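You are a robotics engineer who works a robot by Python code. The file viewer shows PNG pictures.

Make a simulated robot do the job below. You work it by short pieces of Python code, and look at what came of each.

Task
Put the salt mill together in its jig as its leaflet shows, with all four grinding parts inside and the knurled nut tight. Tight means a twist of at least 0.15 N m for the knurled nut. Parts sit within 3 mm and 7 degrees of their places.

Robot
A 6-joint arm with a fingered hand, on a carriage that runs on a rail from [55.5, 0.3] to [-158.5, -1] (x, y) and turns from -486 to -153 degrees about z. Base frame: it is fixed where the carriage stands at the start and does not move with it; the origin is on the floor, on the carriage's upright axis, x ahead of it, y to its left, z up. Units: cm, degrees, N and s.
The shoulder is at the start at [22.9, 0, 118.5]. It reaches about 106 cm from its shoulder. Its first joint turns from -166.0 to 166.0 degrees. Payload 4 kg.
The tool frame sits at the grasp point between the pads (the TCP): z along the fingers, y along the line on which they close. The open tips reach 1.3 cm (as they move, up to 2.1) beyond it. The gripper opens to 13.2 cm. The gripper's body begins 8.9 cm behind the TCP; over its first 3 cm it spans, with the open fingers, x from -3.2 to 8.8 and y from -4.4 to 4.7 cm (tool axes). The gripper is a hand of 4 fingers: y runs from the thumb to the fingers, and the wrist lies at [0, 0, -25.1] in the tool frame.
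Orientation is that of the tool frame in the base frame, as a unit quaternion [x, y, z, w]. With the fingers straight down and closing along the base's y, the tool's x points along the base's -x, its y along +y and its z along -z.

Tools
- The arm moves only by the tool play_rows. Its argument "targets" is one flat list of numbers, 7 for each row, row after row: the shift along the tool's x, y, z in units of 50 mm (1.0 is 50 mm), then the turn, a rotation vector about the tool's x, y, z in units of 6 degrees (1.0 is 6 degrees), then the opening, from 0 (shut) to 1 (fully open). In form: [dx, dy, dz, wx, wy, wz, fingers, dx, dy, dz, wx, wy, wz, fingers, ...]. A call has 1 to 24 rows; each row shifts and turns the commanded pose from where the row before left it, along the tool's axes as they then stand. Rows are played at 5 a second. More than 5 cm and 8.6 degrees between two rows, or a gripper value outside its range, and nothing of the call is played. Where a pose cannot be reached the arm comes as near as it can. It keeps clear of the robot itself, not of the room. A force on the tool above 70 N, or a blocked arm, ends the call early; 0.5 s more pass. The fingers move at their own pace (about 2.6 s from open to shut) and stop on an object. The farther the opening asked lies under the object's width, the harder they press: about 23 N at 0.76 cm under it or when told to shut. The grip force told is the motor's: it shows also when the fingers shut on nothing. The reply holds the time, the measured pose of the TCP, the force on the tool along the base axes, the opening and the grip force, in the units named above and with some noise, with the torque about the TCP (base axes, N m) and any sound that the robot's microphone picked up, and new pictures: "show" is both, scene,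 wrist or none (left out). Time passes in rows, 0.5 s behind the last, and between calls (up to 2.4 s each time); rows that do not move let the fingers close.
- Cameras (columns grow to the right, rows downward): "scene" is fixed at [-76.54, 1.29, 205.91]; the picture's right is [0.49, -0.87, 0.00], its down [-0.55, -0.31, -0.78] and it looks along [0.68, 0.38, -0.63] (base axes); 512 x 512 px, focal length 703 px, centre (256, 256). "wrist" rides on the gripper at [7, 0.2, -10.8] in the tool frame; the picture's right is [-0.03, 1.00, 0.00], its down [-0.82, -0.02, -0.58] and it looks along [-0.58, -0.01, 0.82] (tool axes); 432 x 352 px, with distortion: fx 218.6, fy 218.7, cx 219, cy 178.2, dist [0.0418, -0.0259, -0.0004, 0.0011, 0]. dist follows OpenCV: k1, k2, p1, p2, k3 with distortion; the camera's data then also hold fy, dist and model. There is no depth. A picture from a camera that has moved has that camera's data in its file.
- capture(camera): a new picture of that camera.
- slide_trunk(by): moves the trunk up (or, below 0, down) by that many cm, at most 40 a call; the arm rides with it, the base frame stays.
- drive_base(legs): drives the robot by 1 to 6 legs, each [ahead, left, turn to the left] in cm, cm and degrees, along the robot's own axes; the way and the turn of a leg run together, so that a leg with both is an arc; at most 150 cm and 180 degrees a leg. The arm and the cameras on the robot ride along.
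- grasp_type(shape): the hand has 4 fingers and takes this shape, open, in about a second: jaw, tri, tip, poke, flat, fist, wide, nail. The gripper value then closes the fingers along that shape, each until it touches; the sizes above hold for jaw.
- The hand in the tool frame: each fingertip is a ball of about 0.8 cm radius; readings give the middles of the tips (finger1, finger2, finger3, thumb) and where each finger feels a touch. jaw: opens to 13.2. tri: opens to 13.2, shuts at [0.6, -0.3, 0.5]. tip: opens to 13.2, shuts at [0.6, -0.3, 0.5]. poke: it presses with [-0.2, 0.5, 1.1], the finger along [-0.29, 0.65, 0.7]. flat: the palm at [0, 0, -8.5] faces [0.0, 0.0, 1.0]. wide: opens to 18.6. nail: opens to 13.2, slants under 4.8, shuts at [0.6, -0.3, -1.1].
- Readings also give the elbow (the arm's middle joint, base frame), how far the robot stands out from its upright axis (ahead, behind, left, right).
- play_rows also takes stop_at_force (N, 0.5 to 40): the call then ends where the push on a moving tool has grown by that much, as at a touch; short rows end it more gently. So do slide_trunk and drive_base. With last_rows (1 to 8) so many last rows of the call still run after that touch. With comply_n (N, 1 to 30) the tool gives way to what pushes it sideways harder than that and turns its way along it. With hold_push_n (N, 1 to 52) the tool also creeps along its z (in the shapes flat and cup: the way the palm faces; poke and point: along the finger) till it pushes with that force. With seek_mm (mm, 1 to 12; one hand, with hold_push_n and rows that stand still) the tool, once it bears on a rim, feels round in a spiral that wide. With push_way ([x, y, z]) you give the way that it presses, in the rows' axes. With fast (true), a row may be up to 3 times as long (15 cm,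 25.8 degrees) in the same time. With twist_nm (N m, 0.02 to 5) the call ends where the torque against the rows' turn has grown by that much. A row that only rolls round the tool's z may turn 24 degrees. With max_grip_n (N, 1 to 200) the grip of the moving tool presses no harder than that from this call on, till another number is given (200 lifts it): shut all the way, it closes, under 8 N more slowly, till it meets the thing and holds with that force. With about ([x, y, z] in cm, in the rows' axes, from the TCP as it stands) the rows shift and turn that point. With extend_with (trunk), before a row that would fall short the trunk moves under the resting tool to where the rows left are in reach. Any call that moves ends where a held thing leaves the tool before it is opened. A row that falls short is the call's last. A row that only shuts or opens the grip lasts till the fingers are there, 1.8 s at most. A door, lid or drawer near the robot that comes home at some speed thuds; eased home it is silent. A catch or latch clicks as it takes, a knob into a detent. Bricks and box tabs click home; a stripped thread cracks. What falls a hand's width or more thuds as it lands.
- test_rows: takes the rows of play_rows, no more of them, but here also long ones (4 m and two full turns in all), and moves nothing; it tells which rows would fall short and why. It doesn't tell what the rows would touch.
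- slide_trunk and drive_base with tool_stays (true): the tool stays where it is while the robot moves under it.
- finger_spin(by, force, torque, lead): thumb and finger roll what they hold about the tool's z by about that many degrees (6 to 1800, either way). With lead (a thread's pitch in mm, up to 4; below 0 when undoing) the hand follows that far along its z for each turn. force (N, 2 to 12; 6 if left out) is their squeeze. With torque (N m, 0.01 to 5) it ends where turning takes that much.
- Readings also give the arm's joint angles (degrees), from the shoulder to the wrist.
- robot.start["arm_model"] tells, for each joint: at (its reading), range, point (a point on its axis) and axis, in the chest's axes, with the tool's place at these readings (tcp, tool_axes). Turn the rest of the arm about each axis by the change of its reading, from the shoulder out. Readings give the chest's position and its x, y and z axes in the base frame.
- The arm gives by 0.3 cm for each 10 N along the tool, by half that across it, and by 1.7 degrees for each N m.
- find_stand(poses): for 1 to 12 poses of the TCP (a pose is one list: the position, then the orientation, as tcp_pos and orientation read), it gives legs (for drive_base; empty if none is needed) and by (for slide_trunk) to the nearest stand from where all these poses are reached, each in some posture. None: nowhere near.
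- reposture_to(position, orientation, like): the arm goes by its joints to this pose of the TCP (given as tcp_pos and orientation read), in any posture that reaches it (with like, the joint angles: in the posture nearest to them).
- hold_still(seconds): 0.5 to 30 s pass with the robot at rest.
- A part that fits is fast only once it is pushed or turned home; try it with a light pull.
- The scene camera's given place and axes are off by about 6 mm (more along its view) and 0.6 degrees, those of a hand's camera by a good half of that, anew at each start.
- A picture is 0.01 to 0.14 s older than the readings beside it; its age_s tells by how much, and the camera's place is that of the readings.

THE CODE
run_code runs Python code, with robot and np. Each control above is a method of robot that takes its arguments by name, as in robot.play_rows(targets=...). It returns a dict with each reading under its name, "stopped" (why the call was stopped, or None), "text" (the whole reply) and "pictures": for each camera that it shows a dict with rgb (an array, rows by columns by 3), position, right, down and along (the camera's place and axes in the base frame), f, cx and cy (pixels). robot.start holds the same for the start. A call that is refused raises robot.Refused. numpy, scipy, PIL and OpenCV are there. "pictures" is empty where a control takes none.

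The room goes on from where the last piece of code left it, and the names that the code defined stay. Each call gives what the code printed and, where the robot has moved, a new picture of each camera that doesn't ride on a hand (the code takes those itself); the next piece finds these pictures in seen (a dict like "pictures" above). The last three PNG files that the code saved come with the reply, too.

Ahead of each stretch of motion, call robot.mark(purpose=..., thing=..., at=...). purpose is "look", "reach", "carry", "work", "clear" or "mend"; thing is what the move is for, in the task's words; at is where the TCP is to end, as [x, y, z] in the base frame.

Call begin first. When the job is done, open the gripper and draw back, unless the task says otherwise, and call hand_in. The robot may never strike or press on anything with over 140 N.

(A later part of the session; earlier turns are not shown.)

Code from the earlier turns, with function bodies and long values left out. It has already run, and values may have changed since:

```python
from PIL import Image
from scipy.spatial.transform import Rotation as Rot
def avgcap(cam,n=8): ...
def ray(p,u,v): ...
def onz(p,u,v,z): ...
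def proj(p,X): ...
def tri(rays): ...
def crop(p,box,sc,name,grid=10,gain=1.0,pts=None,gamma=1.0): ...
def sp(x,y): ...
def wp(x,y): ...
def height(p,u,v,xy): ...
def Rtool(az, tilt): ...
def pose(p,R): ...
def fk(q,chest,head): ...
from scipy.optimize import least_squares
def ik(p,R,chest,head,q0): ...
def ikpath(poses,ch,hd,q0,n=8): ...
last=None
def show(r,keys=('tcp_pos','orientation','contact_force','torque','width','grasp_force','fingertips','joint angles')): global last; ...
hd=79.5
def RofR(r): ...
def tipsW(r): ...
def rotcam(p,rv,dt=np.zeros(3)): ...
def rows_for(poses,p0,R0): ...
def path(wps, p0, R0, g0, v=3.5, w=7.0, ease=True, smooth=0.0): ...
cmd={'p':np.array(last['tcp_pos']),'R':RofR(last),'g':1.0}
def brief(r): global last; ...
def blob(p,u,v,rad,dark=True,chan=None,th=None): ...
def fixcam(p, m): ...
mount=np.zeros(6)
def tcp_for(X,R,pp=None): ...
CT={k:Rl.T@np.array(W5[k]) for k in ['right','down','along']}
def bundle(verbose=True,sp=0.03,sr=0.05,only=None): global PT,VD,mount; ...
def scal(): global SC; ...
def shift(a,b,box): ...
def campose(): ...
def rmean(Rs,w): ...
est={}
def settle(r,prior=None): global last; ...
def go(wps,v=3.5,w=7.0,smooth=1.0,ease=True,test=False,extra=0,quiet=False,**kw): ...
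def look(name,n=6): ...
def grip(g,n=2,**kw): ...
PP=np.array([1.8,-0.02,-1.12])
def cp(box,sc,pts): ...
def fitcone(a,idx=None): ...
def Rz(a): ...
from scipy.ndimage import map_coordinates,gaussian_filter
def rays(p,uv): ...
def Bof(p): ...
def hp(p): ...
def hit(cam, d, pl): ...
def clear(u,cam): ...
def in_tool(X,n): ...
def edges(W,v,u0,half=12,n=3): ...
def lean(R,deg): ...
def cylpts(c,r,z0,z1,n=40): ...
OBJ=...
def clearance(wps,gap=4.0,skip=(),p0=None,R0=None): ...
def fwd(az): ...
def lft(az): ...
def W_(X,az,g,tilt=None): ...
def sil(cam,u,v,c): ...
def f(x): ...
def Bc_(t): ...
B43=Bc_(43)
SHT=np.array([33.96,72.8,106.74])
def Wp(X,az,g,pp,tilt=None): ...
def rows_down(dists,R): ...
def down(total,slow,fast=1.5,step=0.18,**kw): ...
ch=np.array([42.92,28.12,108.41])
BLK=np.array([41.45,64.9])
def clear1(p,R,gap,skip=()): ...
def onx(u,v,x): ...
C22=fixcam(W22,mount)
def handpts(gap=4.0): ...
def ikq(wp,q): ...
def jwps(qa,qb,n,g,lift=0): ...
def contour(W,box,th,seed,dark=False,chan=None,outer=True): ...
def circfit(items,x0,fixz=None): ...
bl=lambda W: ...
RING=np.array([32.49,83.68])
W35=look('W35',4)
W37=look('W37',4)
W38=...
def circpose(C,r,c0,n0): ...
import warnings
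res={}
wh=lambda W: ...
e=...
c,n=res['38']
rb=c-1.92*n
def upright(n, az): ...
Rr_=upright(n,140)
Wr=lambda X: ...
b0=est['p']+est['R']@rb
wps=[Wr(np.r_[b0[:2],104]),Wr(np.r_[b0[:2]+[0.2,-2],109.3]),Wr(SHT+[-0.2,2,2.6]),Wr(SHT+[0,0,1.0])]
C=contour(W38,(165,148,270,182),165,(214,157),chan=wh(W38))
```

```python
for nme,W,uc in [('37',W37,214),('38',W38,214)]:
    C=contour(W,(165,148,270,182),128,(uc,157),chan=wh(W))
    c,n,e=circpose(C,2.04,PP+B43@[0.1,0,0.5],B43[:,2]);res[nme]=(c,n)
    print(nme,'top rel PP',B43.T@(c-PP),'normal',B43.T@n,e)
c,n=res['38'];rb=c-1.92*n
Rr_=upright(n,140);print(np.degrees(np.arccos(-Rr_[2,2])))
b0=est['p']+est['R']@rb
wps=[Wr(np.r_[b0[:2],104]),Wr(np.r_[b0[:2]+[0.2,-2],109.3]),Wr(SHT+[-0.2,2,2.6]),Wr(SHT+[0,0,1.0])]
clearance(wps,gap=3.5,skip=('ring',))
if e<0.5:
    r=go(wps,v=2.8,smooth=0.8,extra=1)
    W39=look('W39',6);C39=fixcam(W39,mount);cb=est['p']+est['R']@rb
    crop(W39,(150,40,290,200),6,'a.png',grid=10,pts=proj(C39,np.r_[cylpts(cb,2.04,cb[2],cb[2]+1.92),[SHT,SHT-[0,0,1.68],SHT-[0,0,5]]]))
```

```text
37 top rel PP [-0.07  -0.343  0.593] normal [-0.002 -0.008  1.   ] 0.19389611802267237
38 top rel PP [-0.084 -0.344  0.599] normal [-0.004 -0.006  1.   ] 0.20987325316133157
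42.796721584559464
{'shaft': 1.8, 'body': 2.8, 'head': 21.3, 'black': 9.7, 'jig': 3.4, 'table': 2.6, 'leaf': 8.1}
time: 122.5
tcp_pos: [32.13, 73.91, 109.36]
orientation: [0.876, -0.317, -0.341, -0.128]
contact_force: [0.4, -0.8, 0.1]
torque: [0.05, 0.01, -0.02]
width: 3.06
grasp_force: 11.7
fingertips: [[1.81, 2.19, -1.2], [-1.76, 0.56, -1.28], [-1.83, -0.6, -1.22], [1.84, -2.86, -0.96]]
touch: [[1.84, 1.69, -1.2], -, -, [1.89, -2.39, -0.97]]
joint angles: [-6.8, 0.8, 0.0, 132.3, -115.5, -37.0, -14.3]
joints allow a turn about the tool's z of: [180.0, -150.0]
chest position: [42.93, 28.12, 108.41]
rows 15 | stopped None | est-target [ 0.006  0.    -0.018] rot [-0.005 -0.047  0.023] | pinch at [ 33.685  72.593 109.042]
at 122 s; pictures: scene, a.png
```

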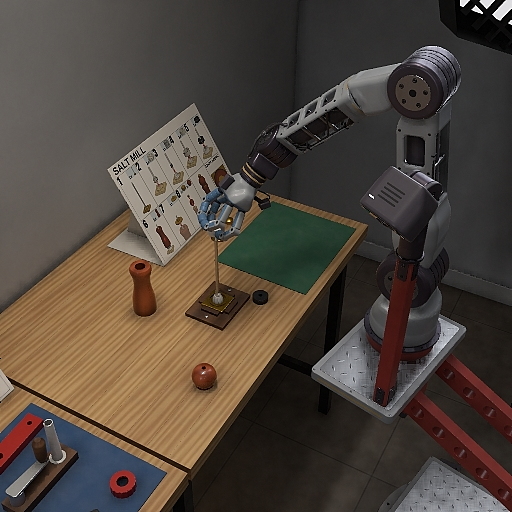

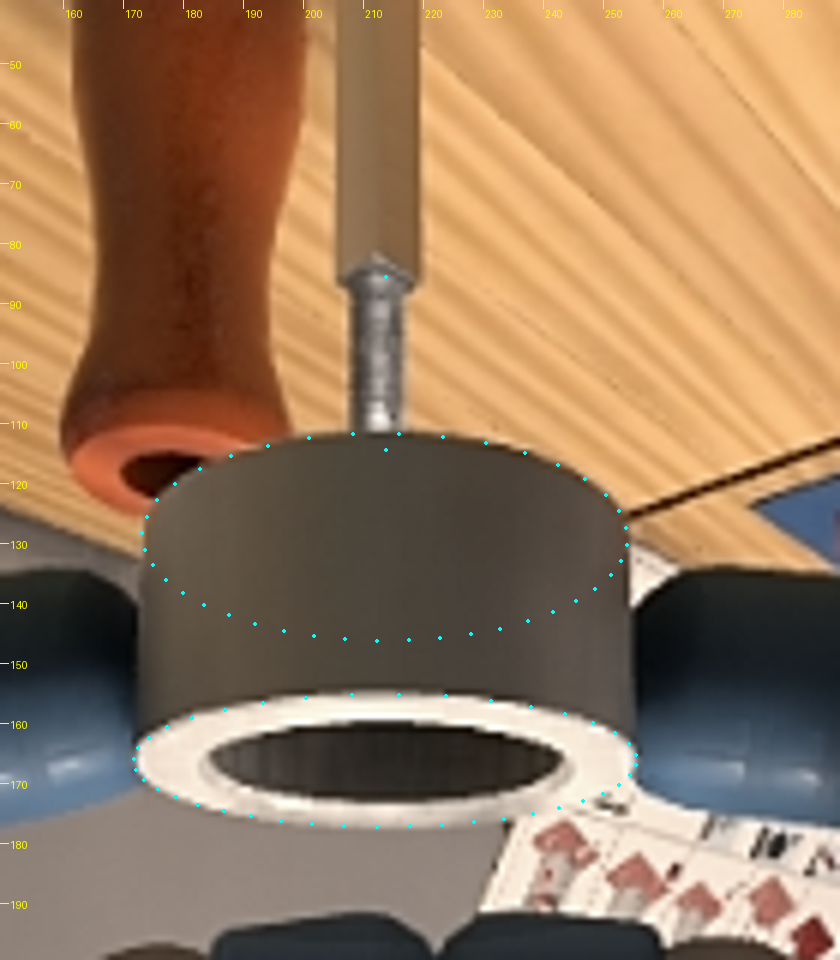

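```python
R1=est['R'];b0=est['p']+R1@rb;tg=b0-0.07*lft(140)
r=go([(tcp_for(np.r_[tg[:2],106.0],R1,rb),R1,0),(tcp_for(np.r_[tg[:2],100.5],R1,rb),R1,0)],v=1.8,smooth=0,quiet=True)
r=go([(tcp_for(np.r_[tg[:2],88.7],R1,rb),R1,0)],v=1.5,ease=False,stop_at_force=3)
W40=look('W40',8);C40=fixcam(W40,mount);cb=est['p']+est['R']@rb;print(cb)
crop(W40,(140,30,300,200),6,'a.png',grid=10,gain=1.3,pts=proj(C40,np.r_[cylpts(cb,2.04,cb[2],86.23)]))
```

```text
rows 6 | stopped None | est-target [-0.     0.021  0.027] rot [-0.022 -0.018  0.019] | pinch at [ 33.73   72.669 101.847]
time: 129.2
tcp_pos: [32.25, 73.97, 90.55]
orientation: [0.876, -0.317, -0.341, -0.127]
contact_force: [0.5, -0.2, -1.2]
torque: [-0.02, 0.03, 0.0]
width: 3.06
grasp_force: 12.2
fingertips: [[1.81, 2.19, -1.2], [-1.76, 0.56, -1.28], [-1.83, -0.6, -1.22], [1.84, -2.86, -0.96]]
touch: [[1.87, 1.75, -1.28], -, -, [1.85, -2.38, -0.99]]
joint angles: [-6.7, 26.3, 0.0, 140.5, -67.4, -36.1, -72.5]
joints allow a turn about the tool's z of: [240.0, -100.0]
chest position: [42.93, 28.12, 108.41]
rows 8 | stopped None | est-target [0.031 0.021 0.033] rot [-0.015 -0.014  0.024] | pinch at [33.762 72.668 90.052]
[34.045 72.876 88.734]
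at 129 s; pictures: scene, a.png
```

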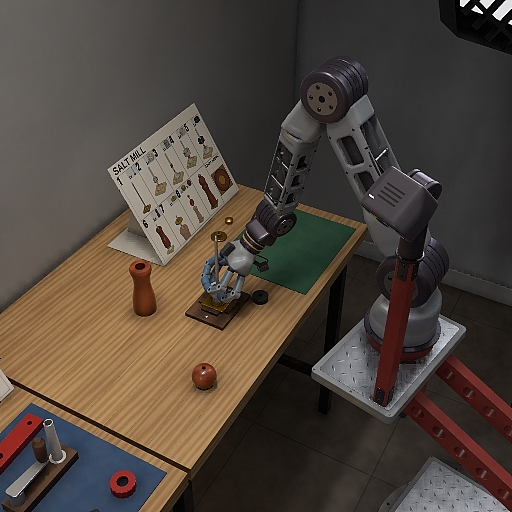

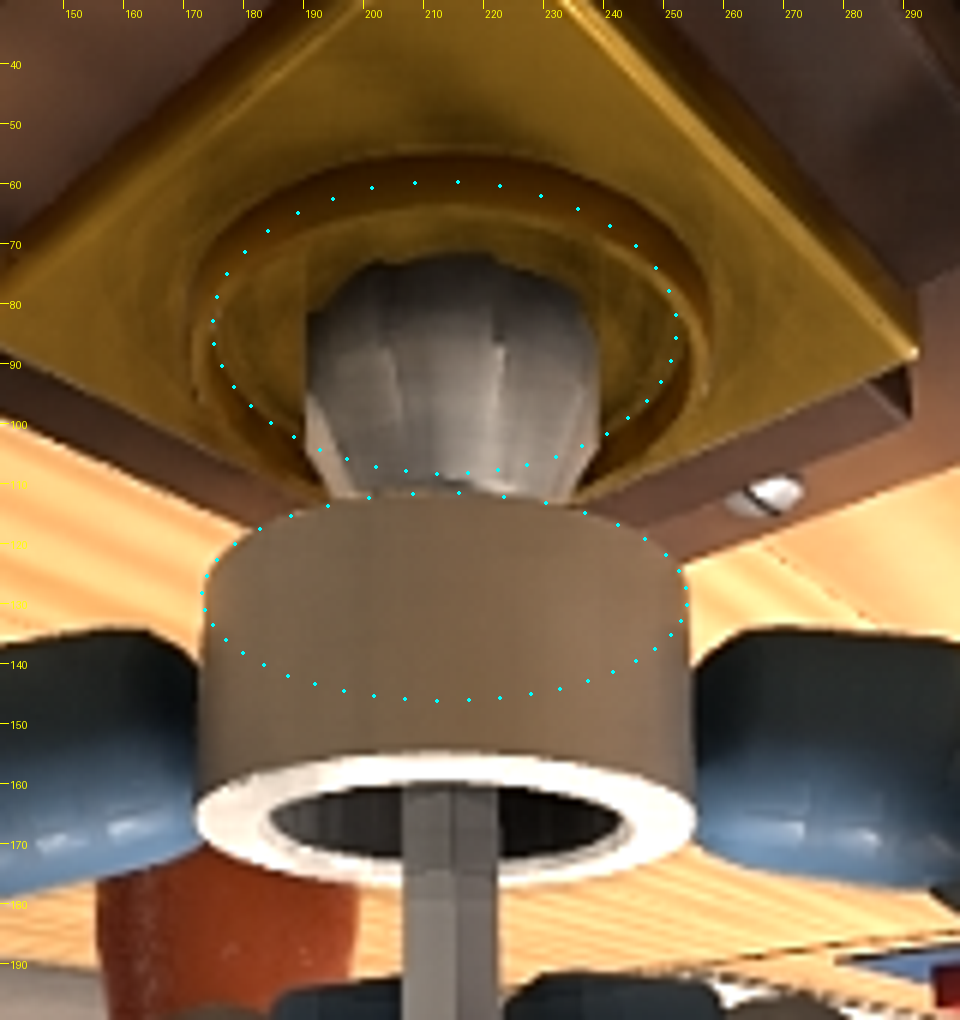

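```python
def f(x):
    return [sil(C40,171.3,87,x)-x[2],sil(C40,258.3,87,x)+x[2],np.linalg.norm(onz(C40,215,54.8,86.23)[:2]-x[:2])-x[2],
            np.linalg.norm(onz(C40,190,60.8,86.23)[:2]-x[:2])-x[2],np.linalg.norm(onz(C40,240,60.8,86.23)[:2]-x[:2])-x[2]]
s=least_squares(f,[34,72.8,2.3]);print(s.x,s.fun)
dlt=s.x[:2]-cb[:2];print('fwd,left',dlt@fwd(140)[:2],dlt@lft(140)[:2])
print('rim top inner near edge',height(C40,215,63.7,np.r_[s.x[:2],0]-2.09*fwd(140)))
```

```text
[34.02  72.806  2.266] [ 0.008  0.001  0.033 -0.028 -0.011]
fwd,left -0.02600216983106011 0.06906485767047647
rim top inner near edge [35.57  71.407 86.491]
at 129 s; pictures: none, as the robot has not moved
```

```python
R1=est['R'];tg=cb+np.r_[dlt,0]
r=go([(tcp_for(np.r_[tg[:2],88.2],R1,rb),R1,0),(tcp_for(np.r_[tg[:2],87.3],R1,rb),R1,0)],v=0.5,ease=False,smooth=0,stop_at_force=3,quiet=True)
if not r['stopped']:
    r=go([(tcp_for(np.r_[tg[:2],85.9],R1,rb),R1,0)],v=0.15,ease=False,stop_at_force=3)
W41=look('W41',8);C41=fixcam(W41,mount);cb=est['p']+est['R']@rb;print(cb)
crop(W41,(140,70,300,200),7,'a.png',grid=10,gain=1.3,pts=proj(C41,np.r_[cylpts(cb,2.04,cb[2],cb[2]+1.92)]))
```

```text
rows 3 | stopped None | est-target [ 0.026 -0.026  0.03 ] rot [-0.024 -0.01   0.051] | pinch at [33.764 72.574 88.65 ]
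time: 132.7
tcp_pos: [32.16, 73.89, 88.01]
orientation: [0.876, -0.317, -0.341, -0.128]
contact_force: [0.6, 0.9, 0.8]
torque: [-0.01, -0.02, 0.0]
width: 3.09
grasp_force: 12.1
fingertips: [[1.81, 2.19, -1.2], [-1.76, 0.56, -1.28], [-1.83, -0.6, -1.22], [1.84, -2.86, -0.96]]
touch: [[1.88, 1.68, -1.21], -, -, [1.89, -2.44, -1.0]]
joint angles: [-6.8, 30.3, 0.0, 140.5, -62.5, -37.7, -78.6]
joints allow a turn about the tool's z of: [250.0, -90.0]
chest position: [42.93, 28.12, 108.41]
stopped in row 10: the force on the tool changed by as much as was asked; the commanded pose now lies on the row's line, as far along as the tool got
rows 10 | stopped stopped in row 10: the force on the tool changed by as much as was asked; the commanded pose now lies on the row's line, as far along as the tool got | est-target [-0.035  0.046  0.406] rot [-0.026 -0.155  0.03 ] | pinch at [33.704 72.645 87.63 ]
[33.991 72.852 86.312]
at 133 s; pictures: scene, a.png
```

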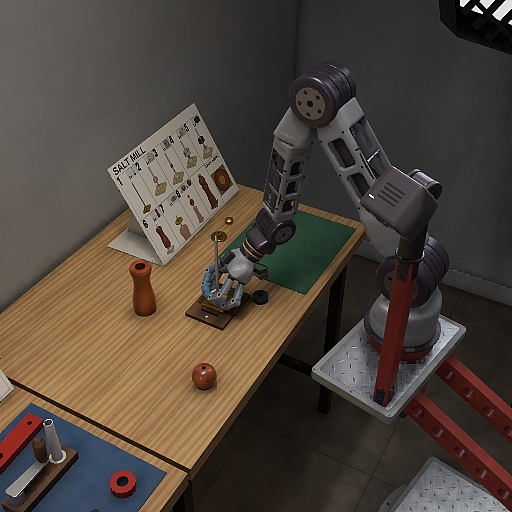

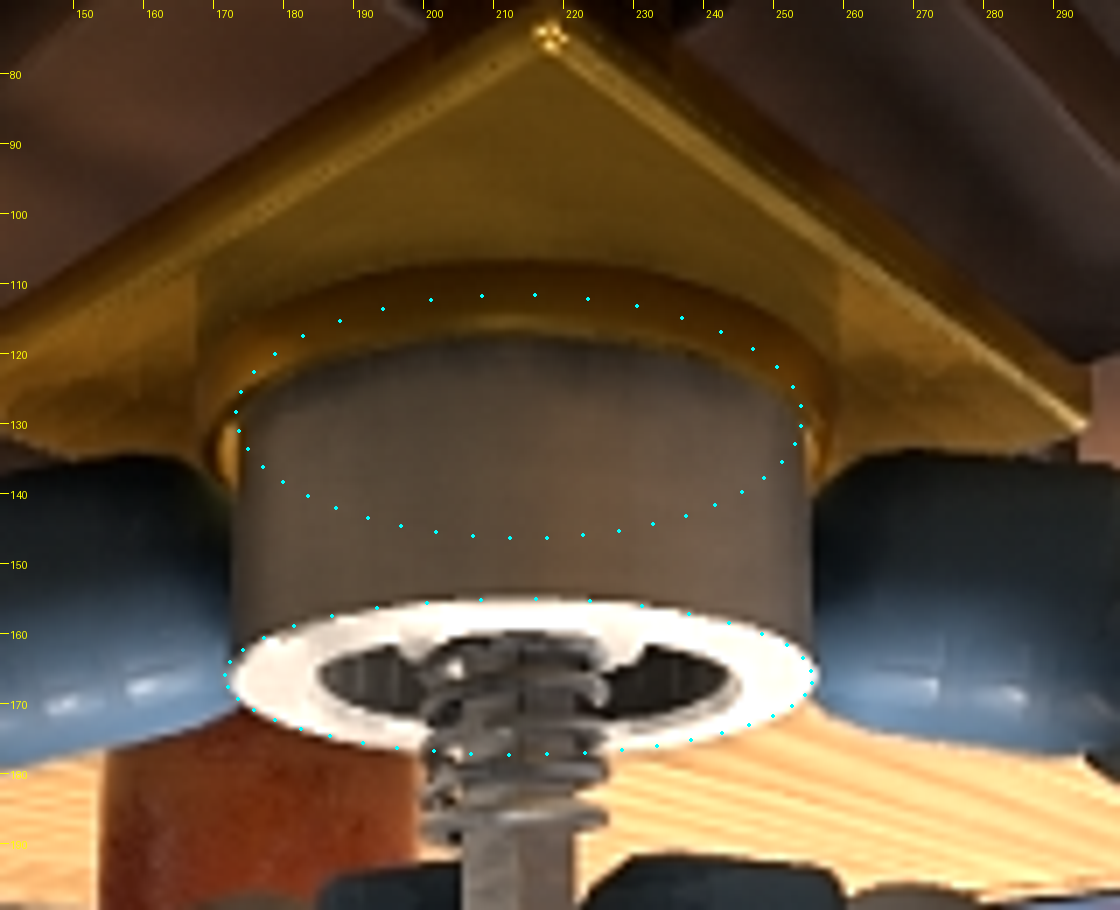

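```python
OBJ.pop('ring');OBJ['stack']=([33.99,72.8],2.1,88.2)
pn=est['p']+est['R']@PP
AZB=157
R1=est['R']
wps=[(est['p']-0.3*lft(140)+[0,0,0.3],R1,0.365),(est['p']-0.3*lft(140)+[0,0,2.2]-0.3*fwd(140),R1,0.365),W_([38.6,68.7,90.3],146,0.365),W_(np.r_[BLK,88.3]-0.5*fwd(AZB),AZB,0.365)]
clearance(wps,gap=4.7,skip=('stack',))
ikpath([(w[0],w[1]) for w in wps]+[W_(np.r_[BLK,85.15],AZB,0)[:2]],ch,hd,last['joint angles'])
print(clear1(*W_(np.r_[BLK,85.15],AZB,0)[:2],4.7))
robot.mark(purpose='clear',thing='grinding ring',at=list(wps[1][0]))
r=robot.play_rows(targets=[0,0,0,0,0,0,0.365]);cmd['g']=0.365;settle(r,(est['p'],est['R']));print(r['width'],r['fingertips'],r.get('touch'))
robot.mark(purpose='reach',thing='black retainer',at=list(W_(np.r_[BLK,85.15],AZB,0)[0]))
if r['width']>4.4:
    r=go(wps,v=1.6,w=4,smooth=0.5,extra=1)
    W42=look('W42',8);C42=fixcam(W42,mount)
    crop(W42,(0,0,432,352),3,'a.png',grid=20,gain=1.1,pts=proj(C42,cylpts(BLK,2.0,84.03,85.6)))
```

```text
{'shaft': 1.1, 'body': 11.1, 'head': 16.3, 'black': 1.9, 'jig': 1.1, 'table': 3.0, 'leaf': 17.0}
[32.285 74.194 88.323] [ -7.  30.   0. 140. -64. -37. -77.] err 0.0 min|q5| 37.0
[32.515 74.001 90.223] [ -6.  27.   0. 140. -68. -36. -73.] err 0.0 min|q5| 36.0
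[36.864 69.847 90.708] [  4.  25.   0. 143. -83. -40. -73.] err 0.0 min|q5| 37.0
[39.988 65.499 88.708] [ 12.  29.   0. 143. -99. -44. -78.] err 0.0 min|q5| 41.0
[39.527 65.694 85.558] [ 11.  34.   0. 143. -92. -43. -85.] err 0.0 min|q5| 43.0
{'shaft': 6.0, 'body': 21.1, 'head': 23.0, 'black': 0.1, 'jig': 2.6, 'table': -0.1, 'stack': 4.3}
4.94 [[1.77, 3.12, -1.06], [-1.72, 3.21, -1.08], [-1.74, -3.17, -1.09], [1.73, -4.1, -0.04]] [None, None, None, [2.25, -3.89, 0.97]]
time: 137.2
tcp_pos: [40.05, 65.46, 88.57]
orientation: [0.911, -0.187, -0.36, -0.073]
contact_force: [0.2, -0.2, -0.5]
torque: [0.01, 0.0, 0.0]
width: 4.83
grasp_force: 0.2
fingertips: [[1.77, 3.12, -1.06], [-1.72, 3.21, -1.08], [-1.74, -3.17, -1.09], [1.91, -3.18, -1.14]]
joint angles: [12.6, 28.9, 0.0, 143.1, -98.5, -43.7, -78.1]
joints allow a turn about the tool's z of: [250.0, -90.0]
chest position: [42.93, 28.11, 108.41]
rows 12 | stopped None | est-target [ 0.025 -0.027 -0.064] rot [-0.044  0.053 -0.064] | pinch at [41.934 64.675 88.235]
at 137 s; pictures: scene, a.png
```

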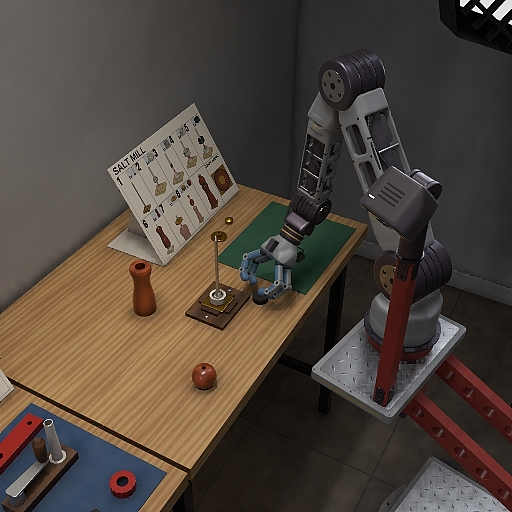

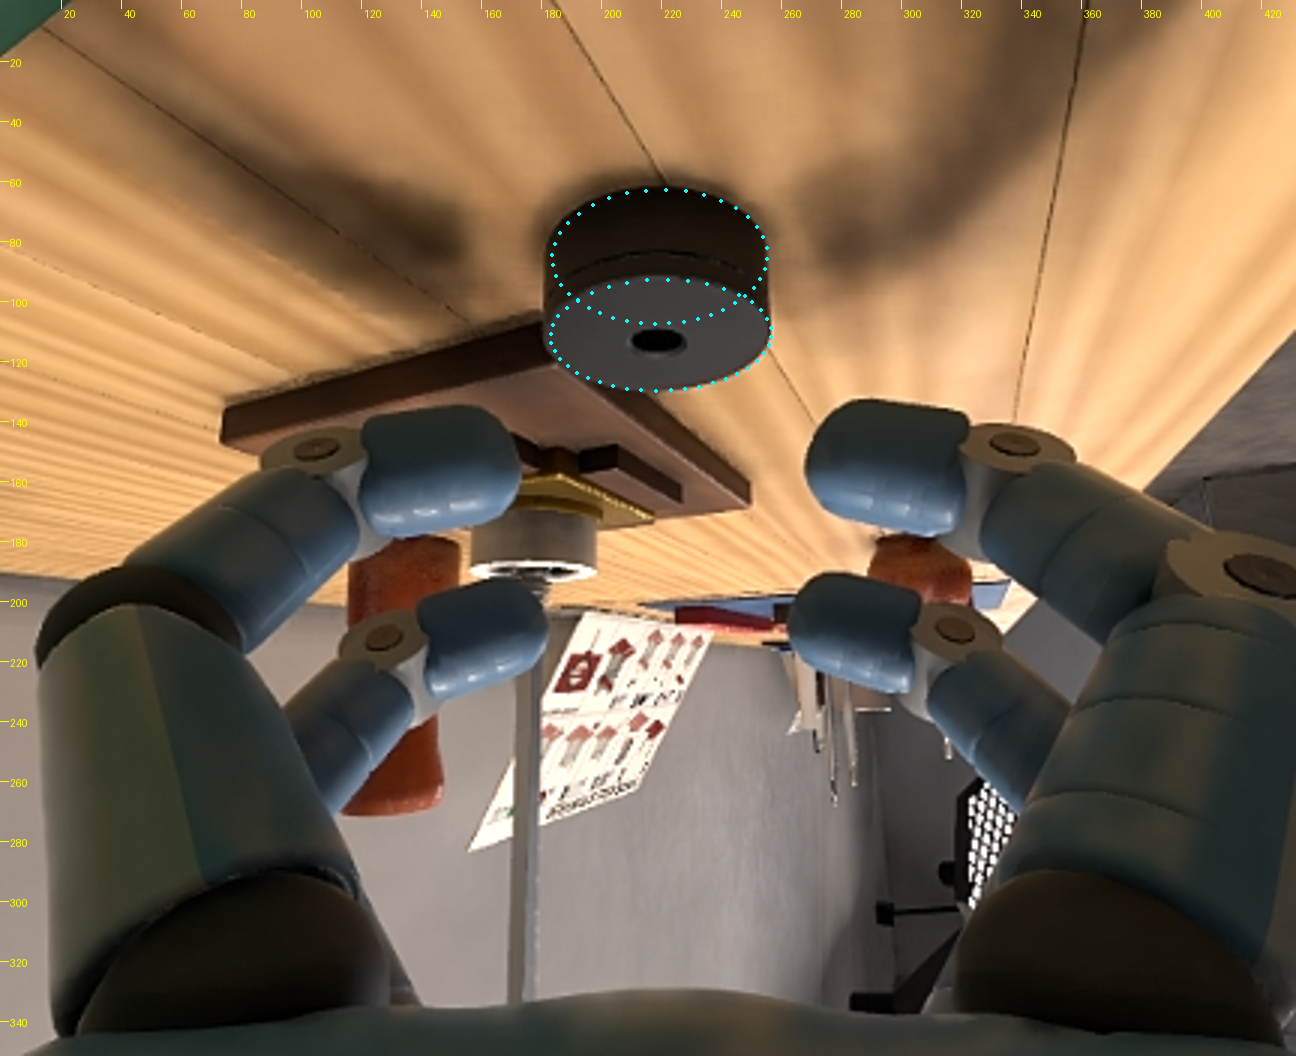

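```python
hb,Ch=blob(W42,218.7,113,13,th=25)
Xb,e=tri([ray(C42,*hb),ray(C22,32.3,114.3)]);print(Xb,e)
print('hole',circfit([(C42,Ch[::3])],[41.4,64.9,85.6,.45],Xb[2]))
print('r',sil(C42,180.7,110,Xb),sil(C42,256.6,110,Xb),'near bottom',np.linalg.norm(onz(C42,220,61.5,84.03)[:2]-Xb[:2]),'far top',np.linalg.norm(onz(C42,218,129.6,Xb[2])[:2]-Xb[:2]))
crop(W42,(170,55,270,140),10,'a.png',grid=10,gain=2.2,pts=Ch[::8])
```

```text
[41.501 64.894 85.534] [np.float64(0.044045940250637836), np.float64(0.0440459402506376)]
hole (array([41.476, 64.954, 85.6  ,  0.434]), np.float64(0.028720588121868527))
r 2.1027890072135382 -2.010412351255196 near bottom 2.0323325132674865 far top 2.1671950520112073
at 137 s; pictures: a.png
```

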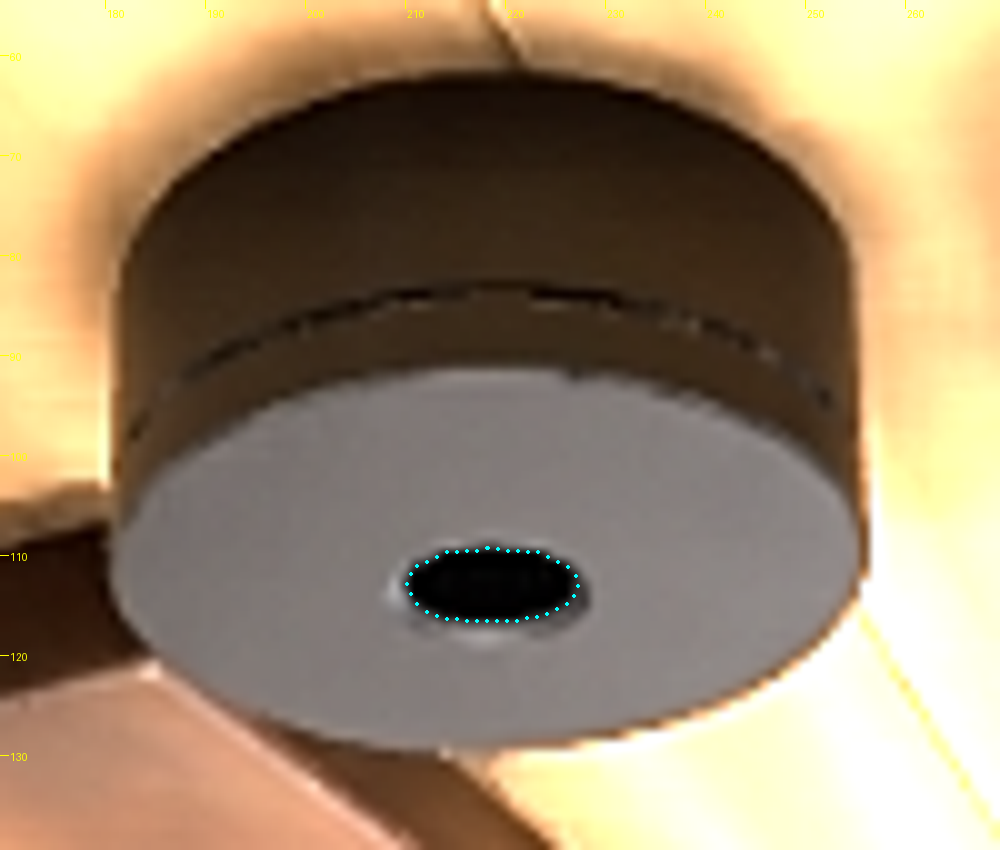

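```python
BLK=np.array([41.48,64.95])
Xs=np.r_[BLK,0]-0.12*fwd(AZB)
r=go([W_(Xs+[0,0,86.8],AZB,0.365),W_(Xs+[0,0,85.2],AZB,0.365)],v=0.6,smooth=.3,stop_at_force=4,quiet=True)
W43=look('W43',4)
if not r['stopped']:
    r=grip(0.0,n=8,max_grip_n=12)
    W44=look('W44',4)
    robot.mark(purpose='carry',thing='black retainer',at=list(W_([33.97,72.8,89.3],150,0)[0]))
    if last['grasp_force']>6:
        r=go([(est['p']+[0,0,1.5],est['R'],0)],v=0.6)
    W45=look('W45',6)
    o=Image.new('RGB',(1440,720))
    for i,W in enumerate((W43,W45)): o.paste(crop(W,(160,100,280,220),6,None,grid=10,gain=2,pts=proj(fixcam(W,mount),cylpts(BLK,2.05,84.03,85.58)) if i==0 else None),(720*i,0))
    o.save('a.png')
```

```text
rows 7 | stopped None | est-target [ 0.009  0.034 -0.024] rot [-0.087  0.042 -0.08 ] | pinch at [41.598 64.934 85.176]
time: 141.5
tcp_pos: [39.71, 65.74, 85.55]
orientation: [0.911, -0.187, -0.359, -0.072]
contact_force: [0.4, 0.5, 0.0]
mean force: [0.04, -0.02, 0.31]
torque: [0.04, 0.0, 0.05]
width: 3.09
grasp_force: 12.1
fingertips: [[1.81, 2.14, -1.26], [-1.85, 0.66, -1.16], [-1.73, -0.61, -1.15], [1.91, -2.89, -1.07]]
touch: [[1.98, 1.76, -1.3], -, -, [1.75, -2.34, -0.97]]
joint angles: [11.8, 34.2, 0.0, 142.5, -92.8, -43.1, -84.9]
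joints allow a turn about the tool's z of: [250.0, -80.0]
chest position: [42.93, 28.12, 108.41]
time: 142.8
tcp_pos: [39.65, 65.72, 87.14]
orientation: [0.912, -0.186, -0.359, -0.072]
contact_force: [0.3, 0.2, -0.4]
torque: [0.0, 0.01, -0.01]
width: 3.09
grasp_force: 11.7
fingertips: [[1.81, 2.14, -1.26], [-1.85, 0.66, -1.16], [-1.73, -0.61, -1.15], [1.91, -2.89, -1.07]]
touch: [[1.93, 1.72, -1.38], -, -, [1.8, -2.41, -0.99]]
joint angles: [11.8, 31.4, 0.0, 142.8, -95.4, -43.2, -81.2]
joints allow a turn about the tool's z of: [250.0, -90.0]
chest position: [42.93, 28.11, 108.41]
rows 5 | stopped None | est-target [-0.015 -0.018  0.029] rot [-0.006 -0.004  0.021] | pinch at [41.587 64.933 86.701]
at 143 s; pictures: scene, a.png
```

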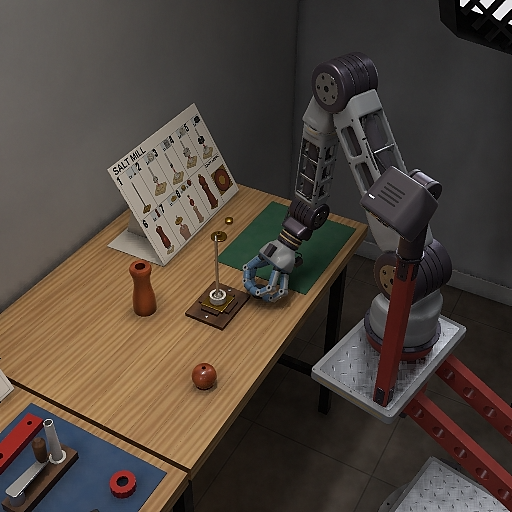

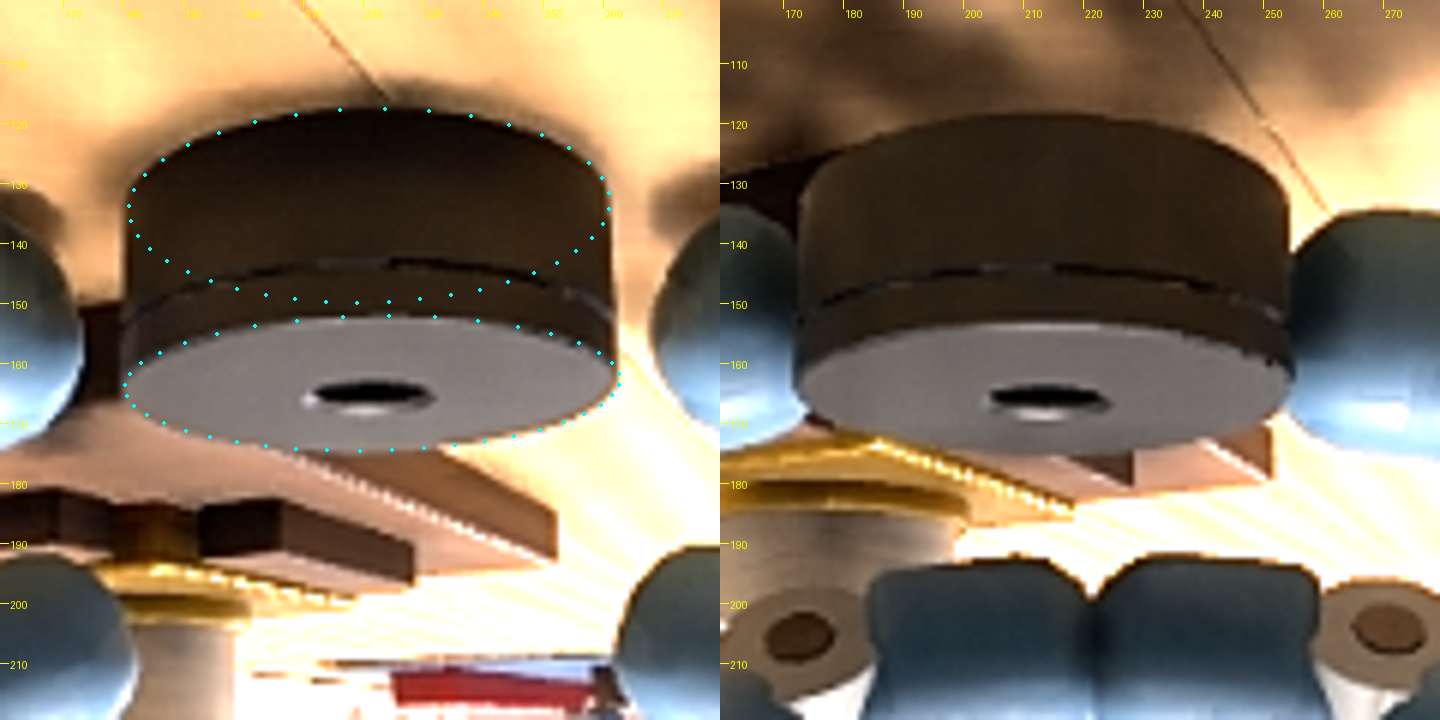

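```python
def edge_fit(W,c0,n0,r,h,segs,verbose=True,iters=3,search=3.0):
    # fits a cylinder (top centre c, axis n) to the strongest edges near its projected outline
    g=gaussian_filter(np.sqrt(W['rgb']+5),(0.5,0.5,0));ct=fixcam(CT,mount)
    n0=np.array(n0);e1=np.cross([0,1,0],n0);e1/=np.linalg.norm(e1);e2=np.cross(n0,e1)
    def model(x):
        Rr=Rot.from_rotvec(x[3]*e1+x[4]*e2).as_matrix();P=[];T=[]
        for (dz,rr,a0,a1,k) in segs:
            a=np.radians(np.linspace(a0,a1,k))
            for arr,aa in ((P,a),(T,a+0.01)): arr.append(x[:3]+dz*(Rr@n0)+rr*(np.outer(np.cos(aa),Rr@e1)+np.outer(np.sin(aa),Rr@e2)))
        P=proj(ct,np.concatenate(P));T=proj(ct,np.concatenate(T))-P;T/=np.linalg.norm(T,axis=1)[:,None]
        return P,np.c_[T[:,1],-T[:,0]]
    x=np.r_[c0,0,0]
    for it in range(iters):
        P,N=model(x);ss=np.arange(-search,search+.01,.1) if it==0 else np.arange(-1.5,1.51,.1)
        Q=P[:,None]+N[:,None]*ss[None,:,None]
        prof=np.stack([map_coordinates(g[...,c],[Q[...,1],Q[...,0]],order=3) for c in range(3)],-1)
        gr=np.linalg.norm(np.gradient(prof,axis=1),axis=2);j=gr.argmax(1);E=P+N*ss[j][:,None];ok=(j>0)&(j<len(ss)-1)
        s=least_squares(lambda x:(np.sum((model(x)[0]-E)*N,1))[ok],x,loss='soft_l1',f_scale=0.25,x_scale=[1,1,1,.2,.2]);x=s.x
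    n=Rot.from_rotvec(x[3]*e1+x[4]*e2).as_matrix()@n0
    if verbose: print('top rel PP',B43.T@(x[:3]-PP),'axis',B43.T@n,'rms',np.sqrt(np.mean(s.fun**2)).round(2),ok.sum())
    return x[:3],n,E
segs=[(0,2.03,0,355,72),(-1.55,2.05,95,265,35)]
c43,n43,E=edge_fit(W43,PP+B43@[0.12,0,0.4],B43[:,2],2.05,1.55,segs)
print('world',B43.T@(W43['R'].T@(np.r_[BLK,85.58]-W43['tcp'])-PP))
c45,n45,E=edge_fit(W45,PP+B43@[0.02,-0.37,0.45],B43[:,2],2.05,1.55,segs)
crop(W45,(160,110,270,185),10,'a.png',gain=2,pts=E)
c38,n38,E=edge_fit(W39,res['38'][0],res['38'][1],2.04,1.92,[(0,2.04,0,355,72),(-1.92,2.04,95,265,35)])
```

```text
top rel PP [0.051 0.015 0.437] axis [-0.007  0.006  1.   ] rms 0.31 106
world [0.115 0.032 0.404]
top rel PP [-0.037 -0.363  0.497] axis [-0.007 -0.008  1.   ] rms 0.43 100
top rel PP [-0.125 -0.34   0.608] axis [-0.009 -0.011  1.   ] rms 0.3 103
at 143 s; pictures: a.png
```

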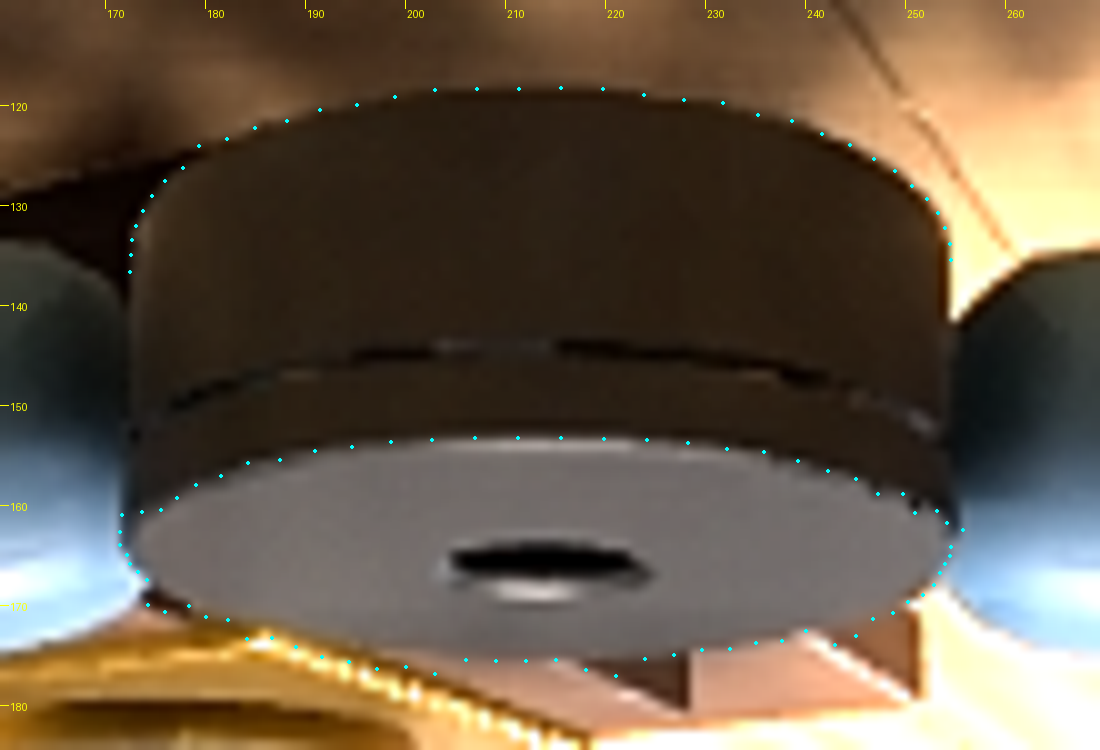

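```python
nb=B43@np.array([0,-0.01,1.]);nb/=np.linalg.norm(nb)
kt=PP+B43@np.array([-0.01,-0.363,0.48])      # top centre of the retainer
Wk=lambda X,az:(tcp_for(X,upright(nb,az),kt),upright(nb,az),0)
SH2=np.array([34.01,72.85,106.74])
t0=est['p']+est['R']@kt
wps=[Wk(np.r_[t0[:2]+[-0.5,0.5],104],152),Wk([39.3,67.3,110.6],146),Wk(SH2+[1.2,-1.2,4.0],141),Wk(SH2+[0,0,2.2],140)]
clearance(wps,gap=3.5,skip=('black',))
r=go(wps,v=2.8,w=5,smooth=0.8,extra=1)
W46=look('W46',6);C46=fixcam(W46,mount);ctp=est['p']+est['R']@kt;print(ctp)
crop(W46,(160,60,270,190),8,'a.png',grid=5,gain=1.3,pts=proj(C46,np.r_[cylpts(ctp,2.04,ctp[2],ctp[2]-1.55),[ctp,ctp-[0,0,3.88],ctp-[0,0,5.5]]]))
```

```text
{'shaft': 1.4, 'body': 16.7, 'head': 23.4, 'jig': 4.2, 'table': 2.4, 'stack': 4.8, 'leaf': 23.3}
time: 146.1
tcp_pos: [32.17, 73.6, 109.07]
orientation: [0.875, -0.315, -0.343, -0.13]
contact_force: [0.2, -0.7, 0.4]
torque: [0.04, -0.02, 0.0]
width: 3.09
grasp_force: 11.9
fingertips: [[1.81, 2.14, -1.26], [-1.85, 0.66, -1.16], [-1.73, -0.61, -1.15], [1.98, -2.95, -1.09]]
touch: [[1.9, 1.71, -1.3], -, -, [1.84, -2.44, -1.03]]
joint angles: [-6.6, 1.0, 0.0, 133.3, -113.3, -36.5, -17.1]
joints allow a turn about the tool's z of: [190.0, -150.0]
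chest position: [42.92, 28.11, 108.42]
rows 15 | stopped None | est-target [ 0.006 -0.079  0.063] rot [ 0.038 -0.001  0.029] | pinch at [ 33.778  72.504 108.518]
[ 34.016  72.772 109.002]
at 146 s; pictures: scene, a.png
```

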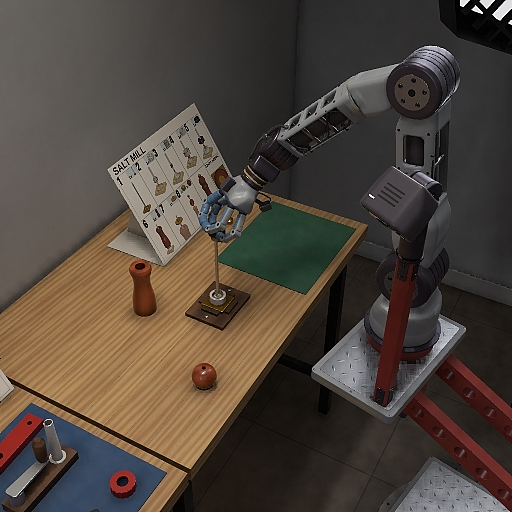

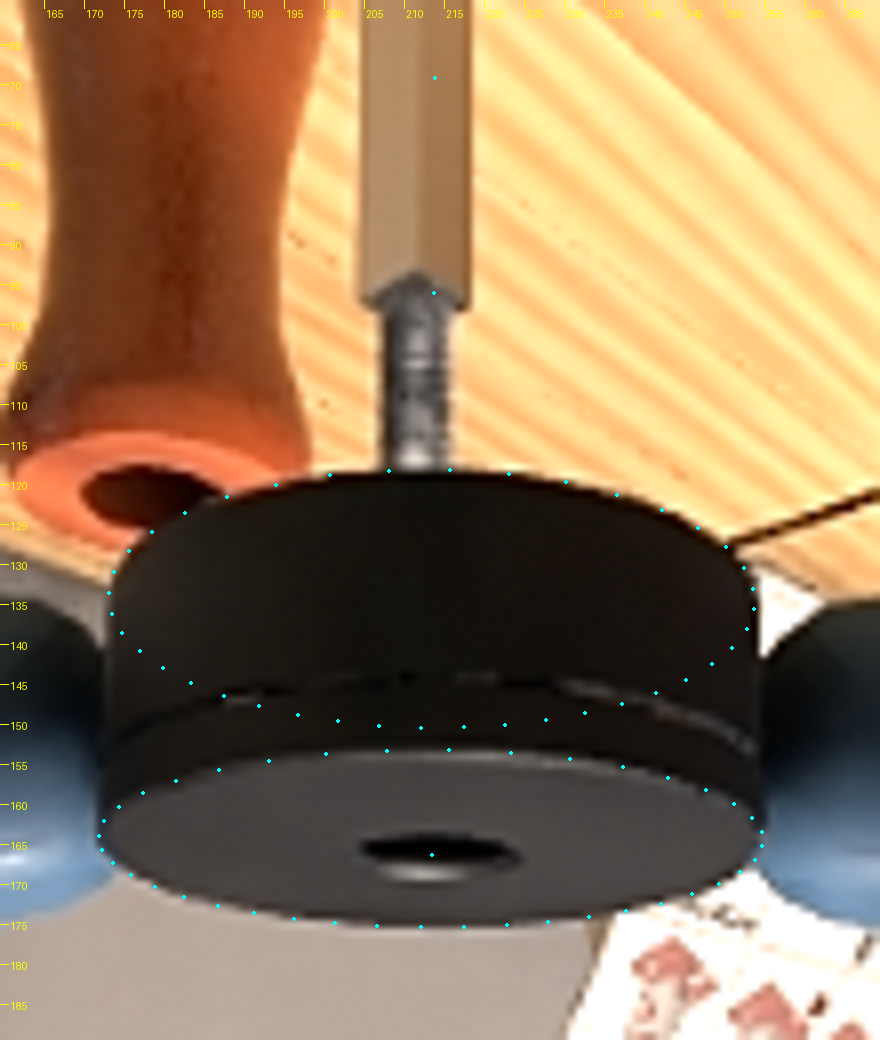

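```python
R1=est['R'];tg=ctp+[0,0.16,0]
r=go([(tcp_for(np.r_[tg[:2],107.6],R1,kt),R1,0)],v=0.6,ease=False,quiet=True)
r=go([(tcp_for(np.r_[tg[:2],105.9],R1,kt),R1,0)],v=0.22,ease=False,stop_at_force=2.5)
W47=look('W47',6);C47=fixcam(W47,mount);ctp=est['p']+est['R']@kt;print(ctp)
crop(W47,(180,105,250,195),11,'a.png',grid=5,gain=1.6,pts=proj(C47,np.r_[cylpts(ctp,0.47,ctp[2],ctp[2],16),[np.r_[ctp[:2],106.74],np.r_[ctp[:2],103]]]))
```

```text
rows 3 | stopped None | est-target [-0.013 -0.039 -0.048] rot [ 0.032 -0.027 -0.002] | pinch at [ 33.766  72.626 107.069]
time: 148.9
tcp_pos: [32.1, 74.03, 105.8]
orientation: [0.875, -0.315, -0.343, -0.13]
contact_force: [-0.7, -0.1, -0.1]
torque: [0.02, 0.02, 0.0]
width: 3.09
grasp_force: 11.9
fingertips: [[1.81, 2.14, -1.26], [-1.85, 0.66, -1.16], [-1.73, -0.61, -1.15], [1.98, -2.95, -1.09]]
touch: [[1.89, 1.72, -1.26], -, -, [1.8, -2.35, -1.06]]
joint angles: [-6.6, 4.6, 0.0, 135.3, -106.0, -34.6, -26.0]
joints allow a turn about the tool's z of: [200.0, -140.0]
chest position: [42.93, 28.12, 108.41]
rows 8 | stopped None | est-target [-0.017  0.011 -0.013] rot [0.023 0.002 0.019] | pinch at [ 33.762  72.676 105.403]
[ 33.999  72.943 105.887]
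at 149 s; pictures: scene, a.png
```

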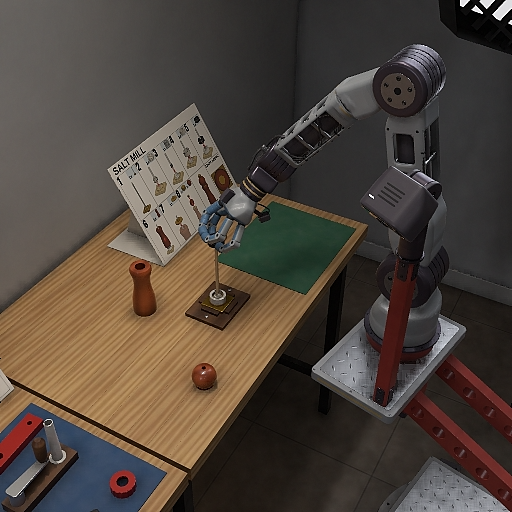

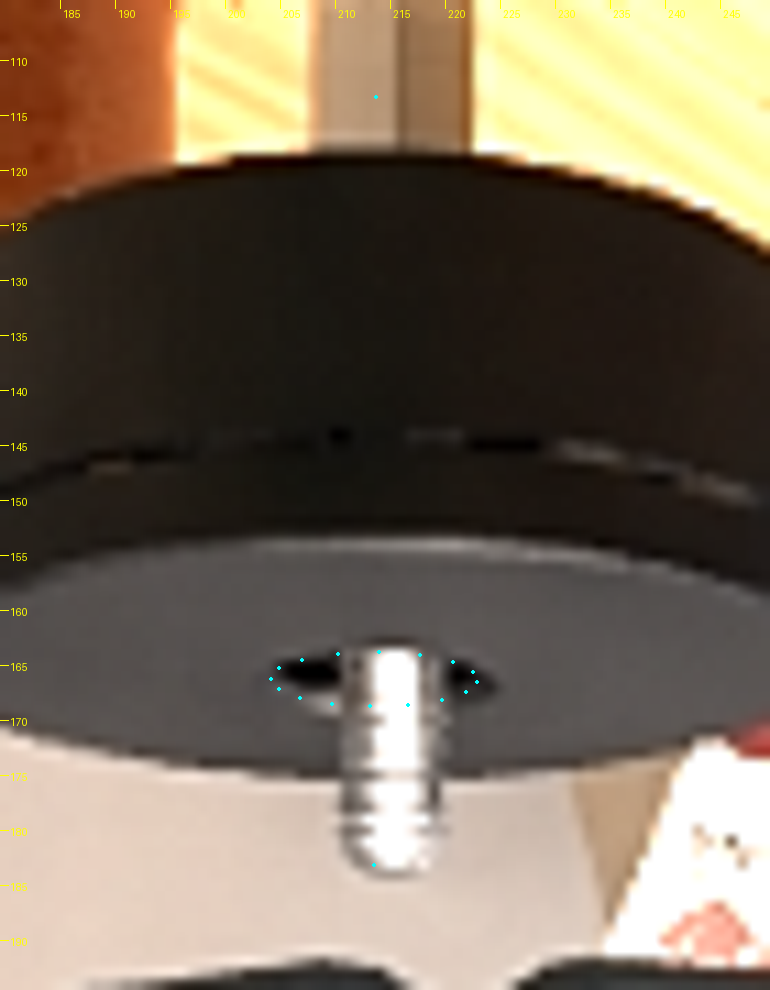

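```python
R1=est['R'];tg=ctp+0.065*lft(140)
r=go([(tcp_for(np.r_[tg[:2],105.7],R1,kt),R1,0),(tcp_for(np.r_[tg[:2],104.2],R1,kt),R1,0)],v=0.15,ease=False,smooth=0,stop_at_force=3)
W48=look('W48',6);C48=fixcam(W48,mount);ctp=est['p']+est['R']@kt;print(ctp)
crop(W48,(160,105,270,225),8,'a.png',grid=5,gain=1.6,pts=proj(C48,np.r_[cylpts(ctp,0.47,ctp[2],ctp[2],16),[np.r_[ctp[:2],106.74],np.r_[ctp[:2],105.06]]]))
```

```text
time: 151.6
tcp_pos: [32.0, 73.91, 104.27]
orientation: [0.874, -0.316, -0.343, -0.133]
contact_force: [0.5, 0.9, 0.2]
torque: [0.02, -0.03, 0.01]
width: 3.09
grasp_force: 12.1
fingertips: [[1.79, 2.24, -1.24], [-1.85, 0.66, -1.16], [-1.73, -0.61, -1.15], [1.98, -2.95, -1.09]]
touch: [[1.84, 1.68, -1.36], -, -, [1.77, -2.4, -0.96]]
joint angles: [-6.7, 6.3, 0.0, 136.5, -101.7, -33.8, -31.1]
joints allow a turn about the tool's z of: [200.0, -140.0]
chest position: [42.93, 28.11, 108.41]
rows 12 | stopped None | est-target [-0.021 -0.004  0.056] rot [ 0.07  -0.025 -0.052] | pinch at [ 33.698  72.621 103.772]
[ 33.936  72.888 104.256]
at 152 s; pictures: scene, a.png
```

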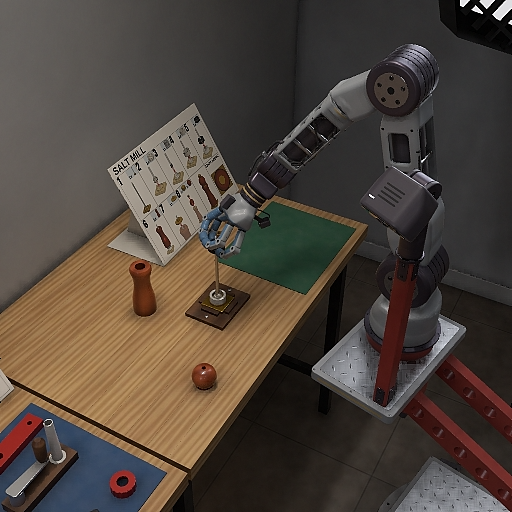

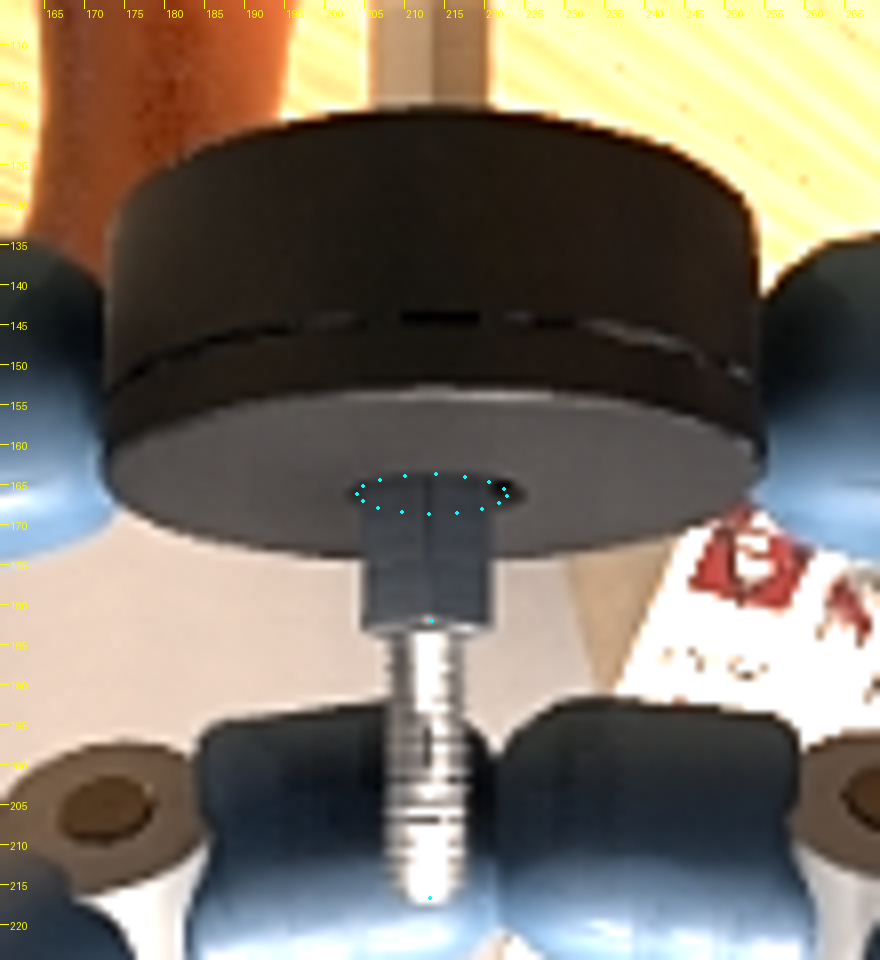

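```python
R1=est['R'];tg=ctp-0.03*lft(140)
r=down(ctp[2]-89.35,1.2,stop_at_force=3.5)
W49=look('W49',6);C49=fixcam(W49,mount);ctp=est['p']+est['R']@kt;print(ctp)
crop(W49,(140,50,300,200),6,'a.png',grid=10,gain=1.3)
```

```text
time: 159.0
tcp_pos: [32.18, 73.83, 89.61]
orientation: [0.875, -0.317, -0.342, -0.132]
contact_force: [-0.7, -0.1, 1.8]
torque: [-0.01, -0.03, -0.02]
width: 3.09
grasp_force: 11.7
fingertips: [[1.82, 2.24, -1.38], [-1.85, 0.66, -1.16], [-1.73, -0.61, -1.15], [1.98, -2.95, -1.09]]
touch: [[1.87, 1.63, -1.25], -, -, [1.8, -2.45, -0.99]]
joint angles: [-6.7, 27.7, 0.0, 140.9, -64.6, -37.1, -76.0]
joints allow a turn about the tool's z of: [250.0, -90.0]
chest position: [42.93, 28.11, 108.41]
stopped in row 17: the force on the tool changed by as much as was asked; the commanded pose now lies on the row's line, as far along as the tool got
[33.993 72.832 89.642]
at 159 s; pictures: scene, a.png
```

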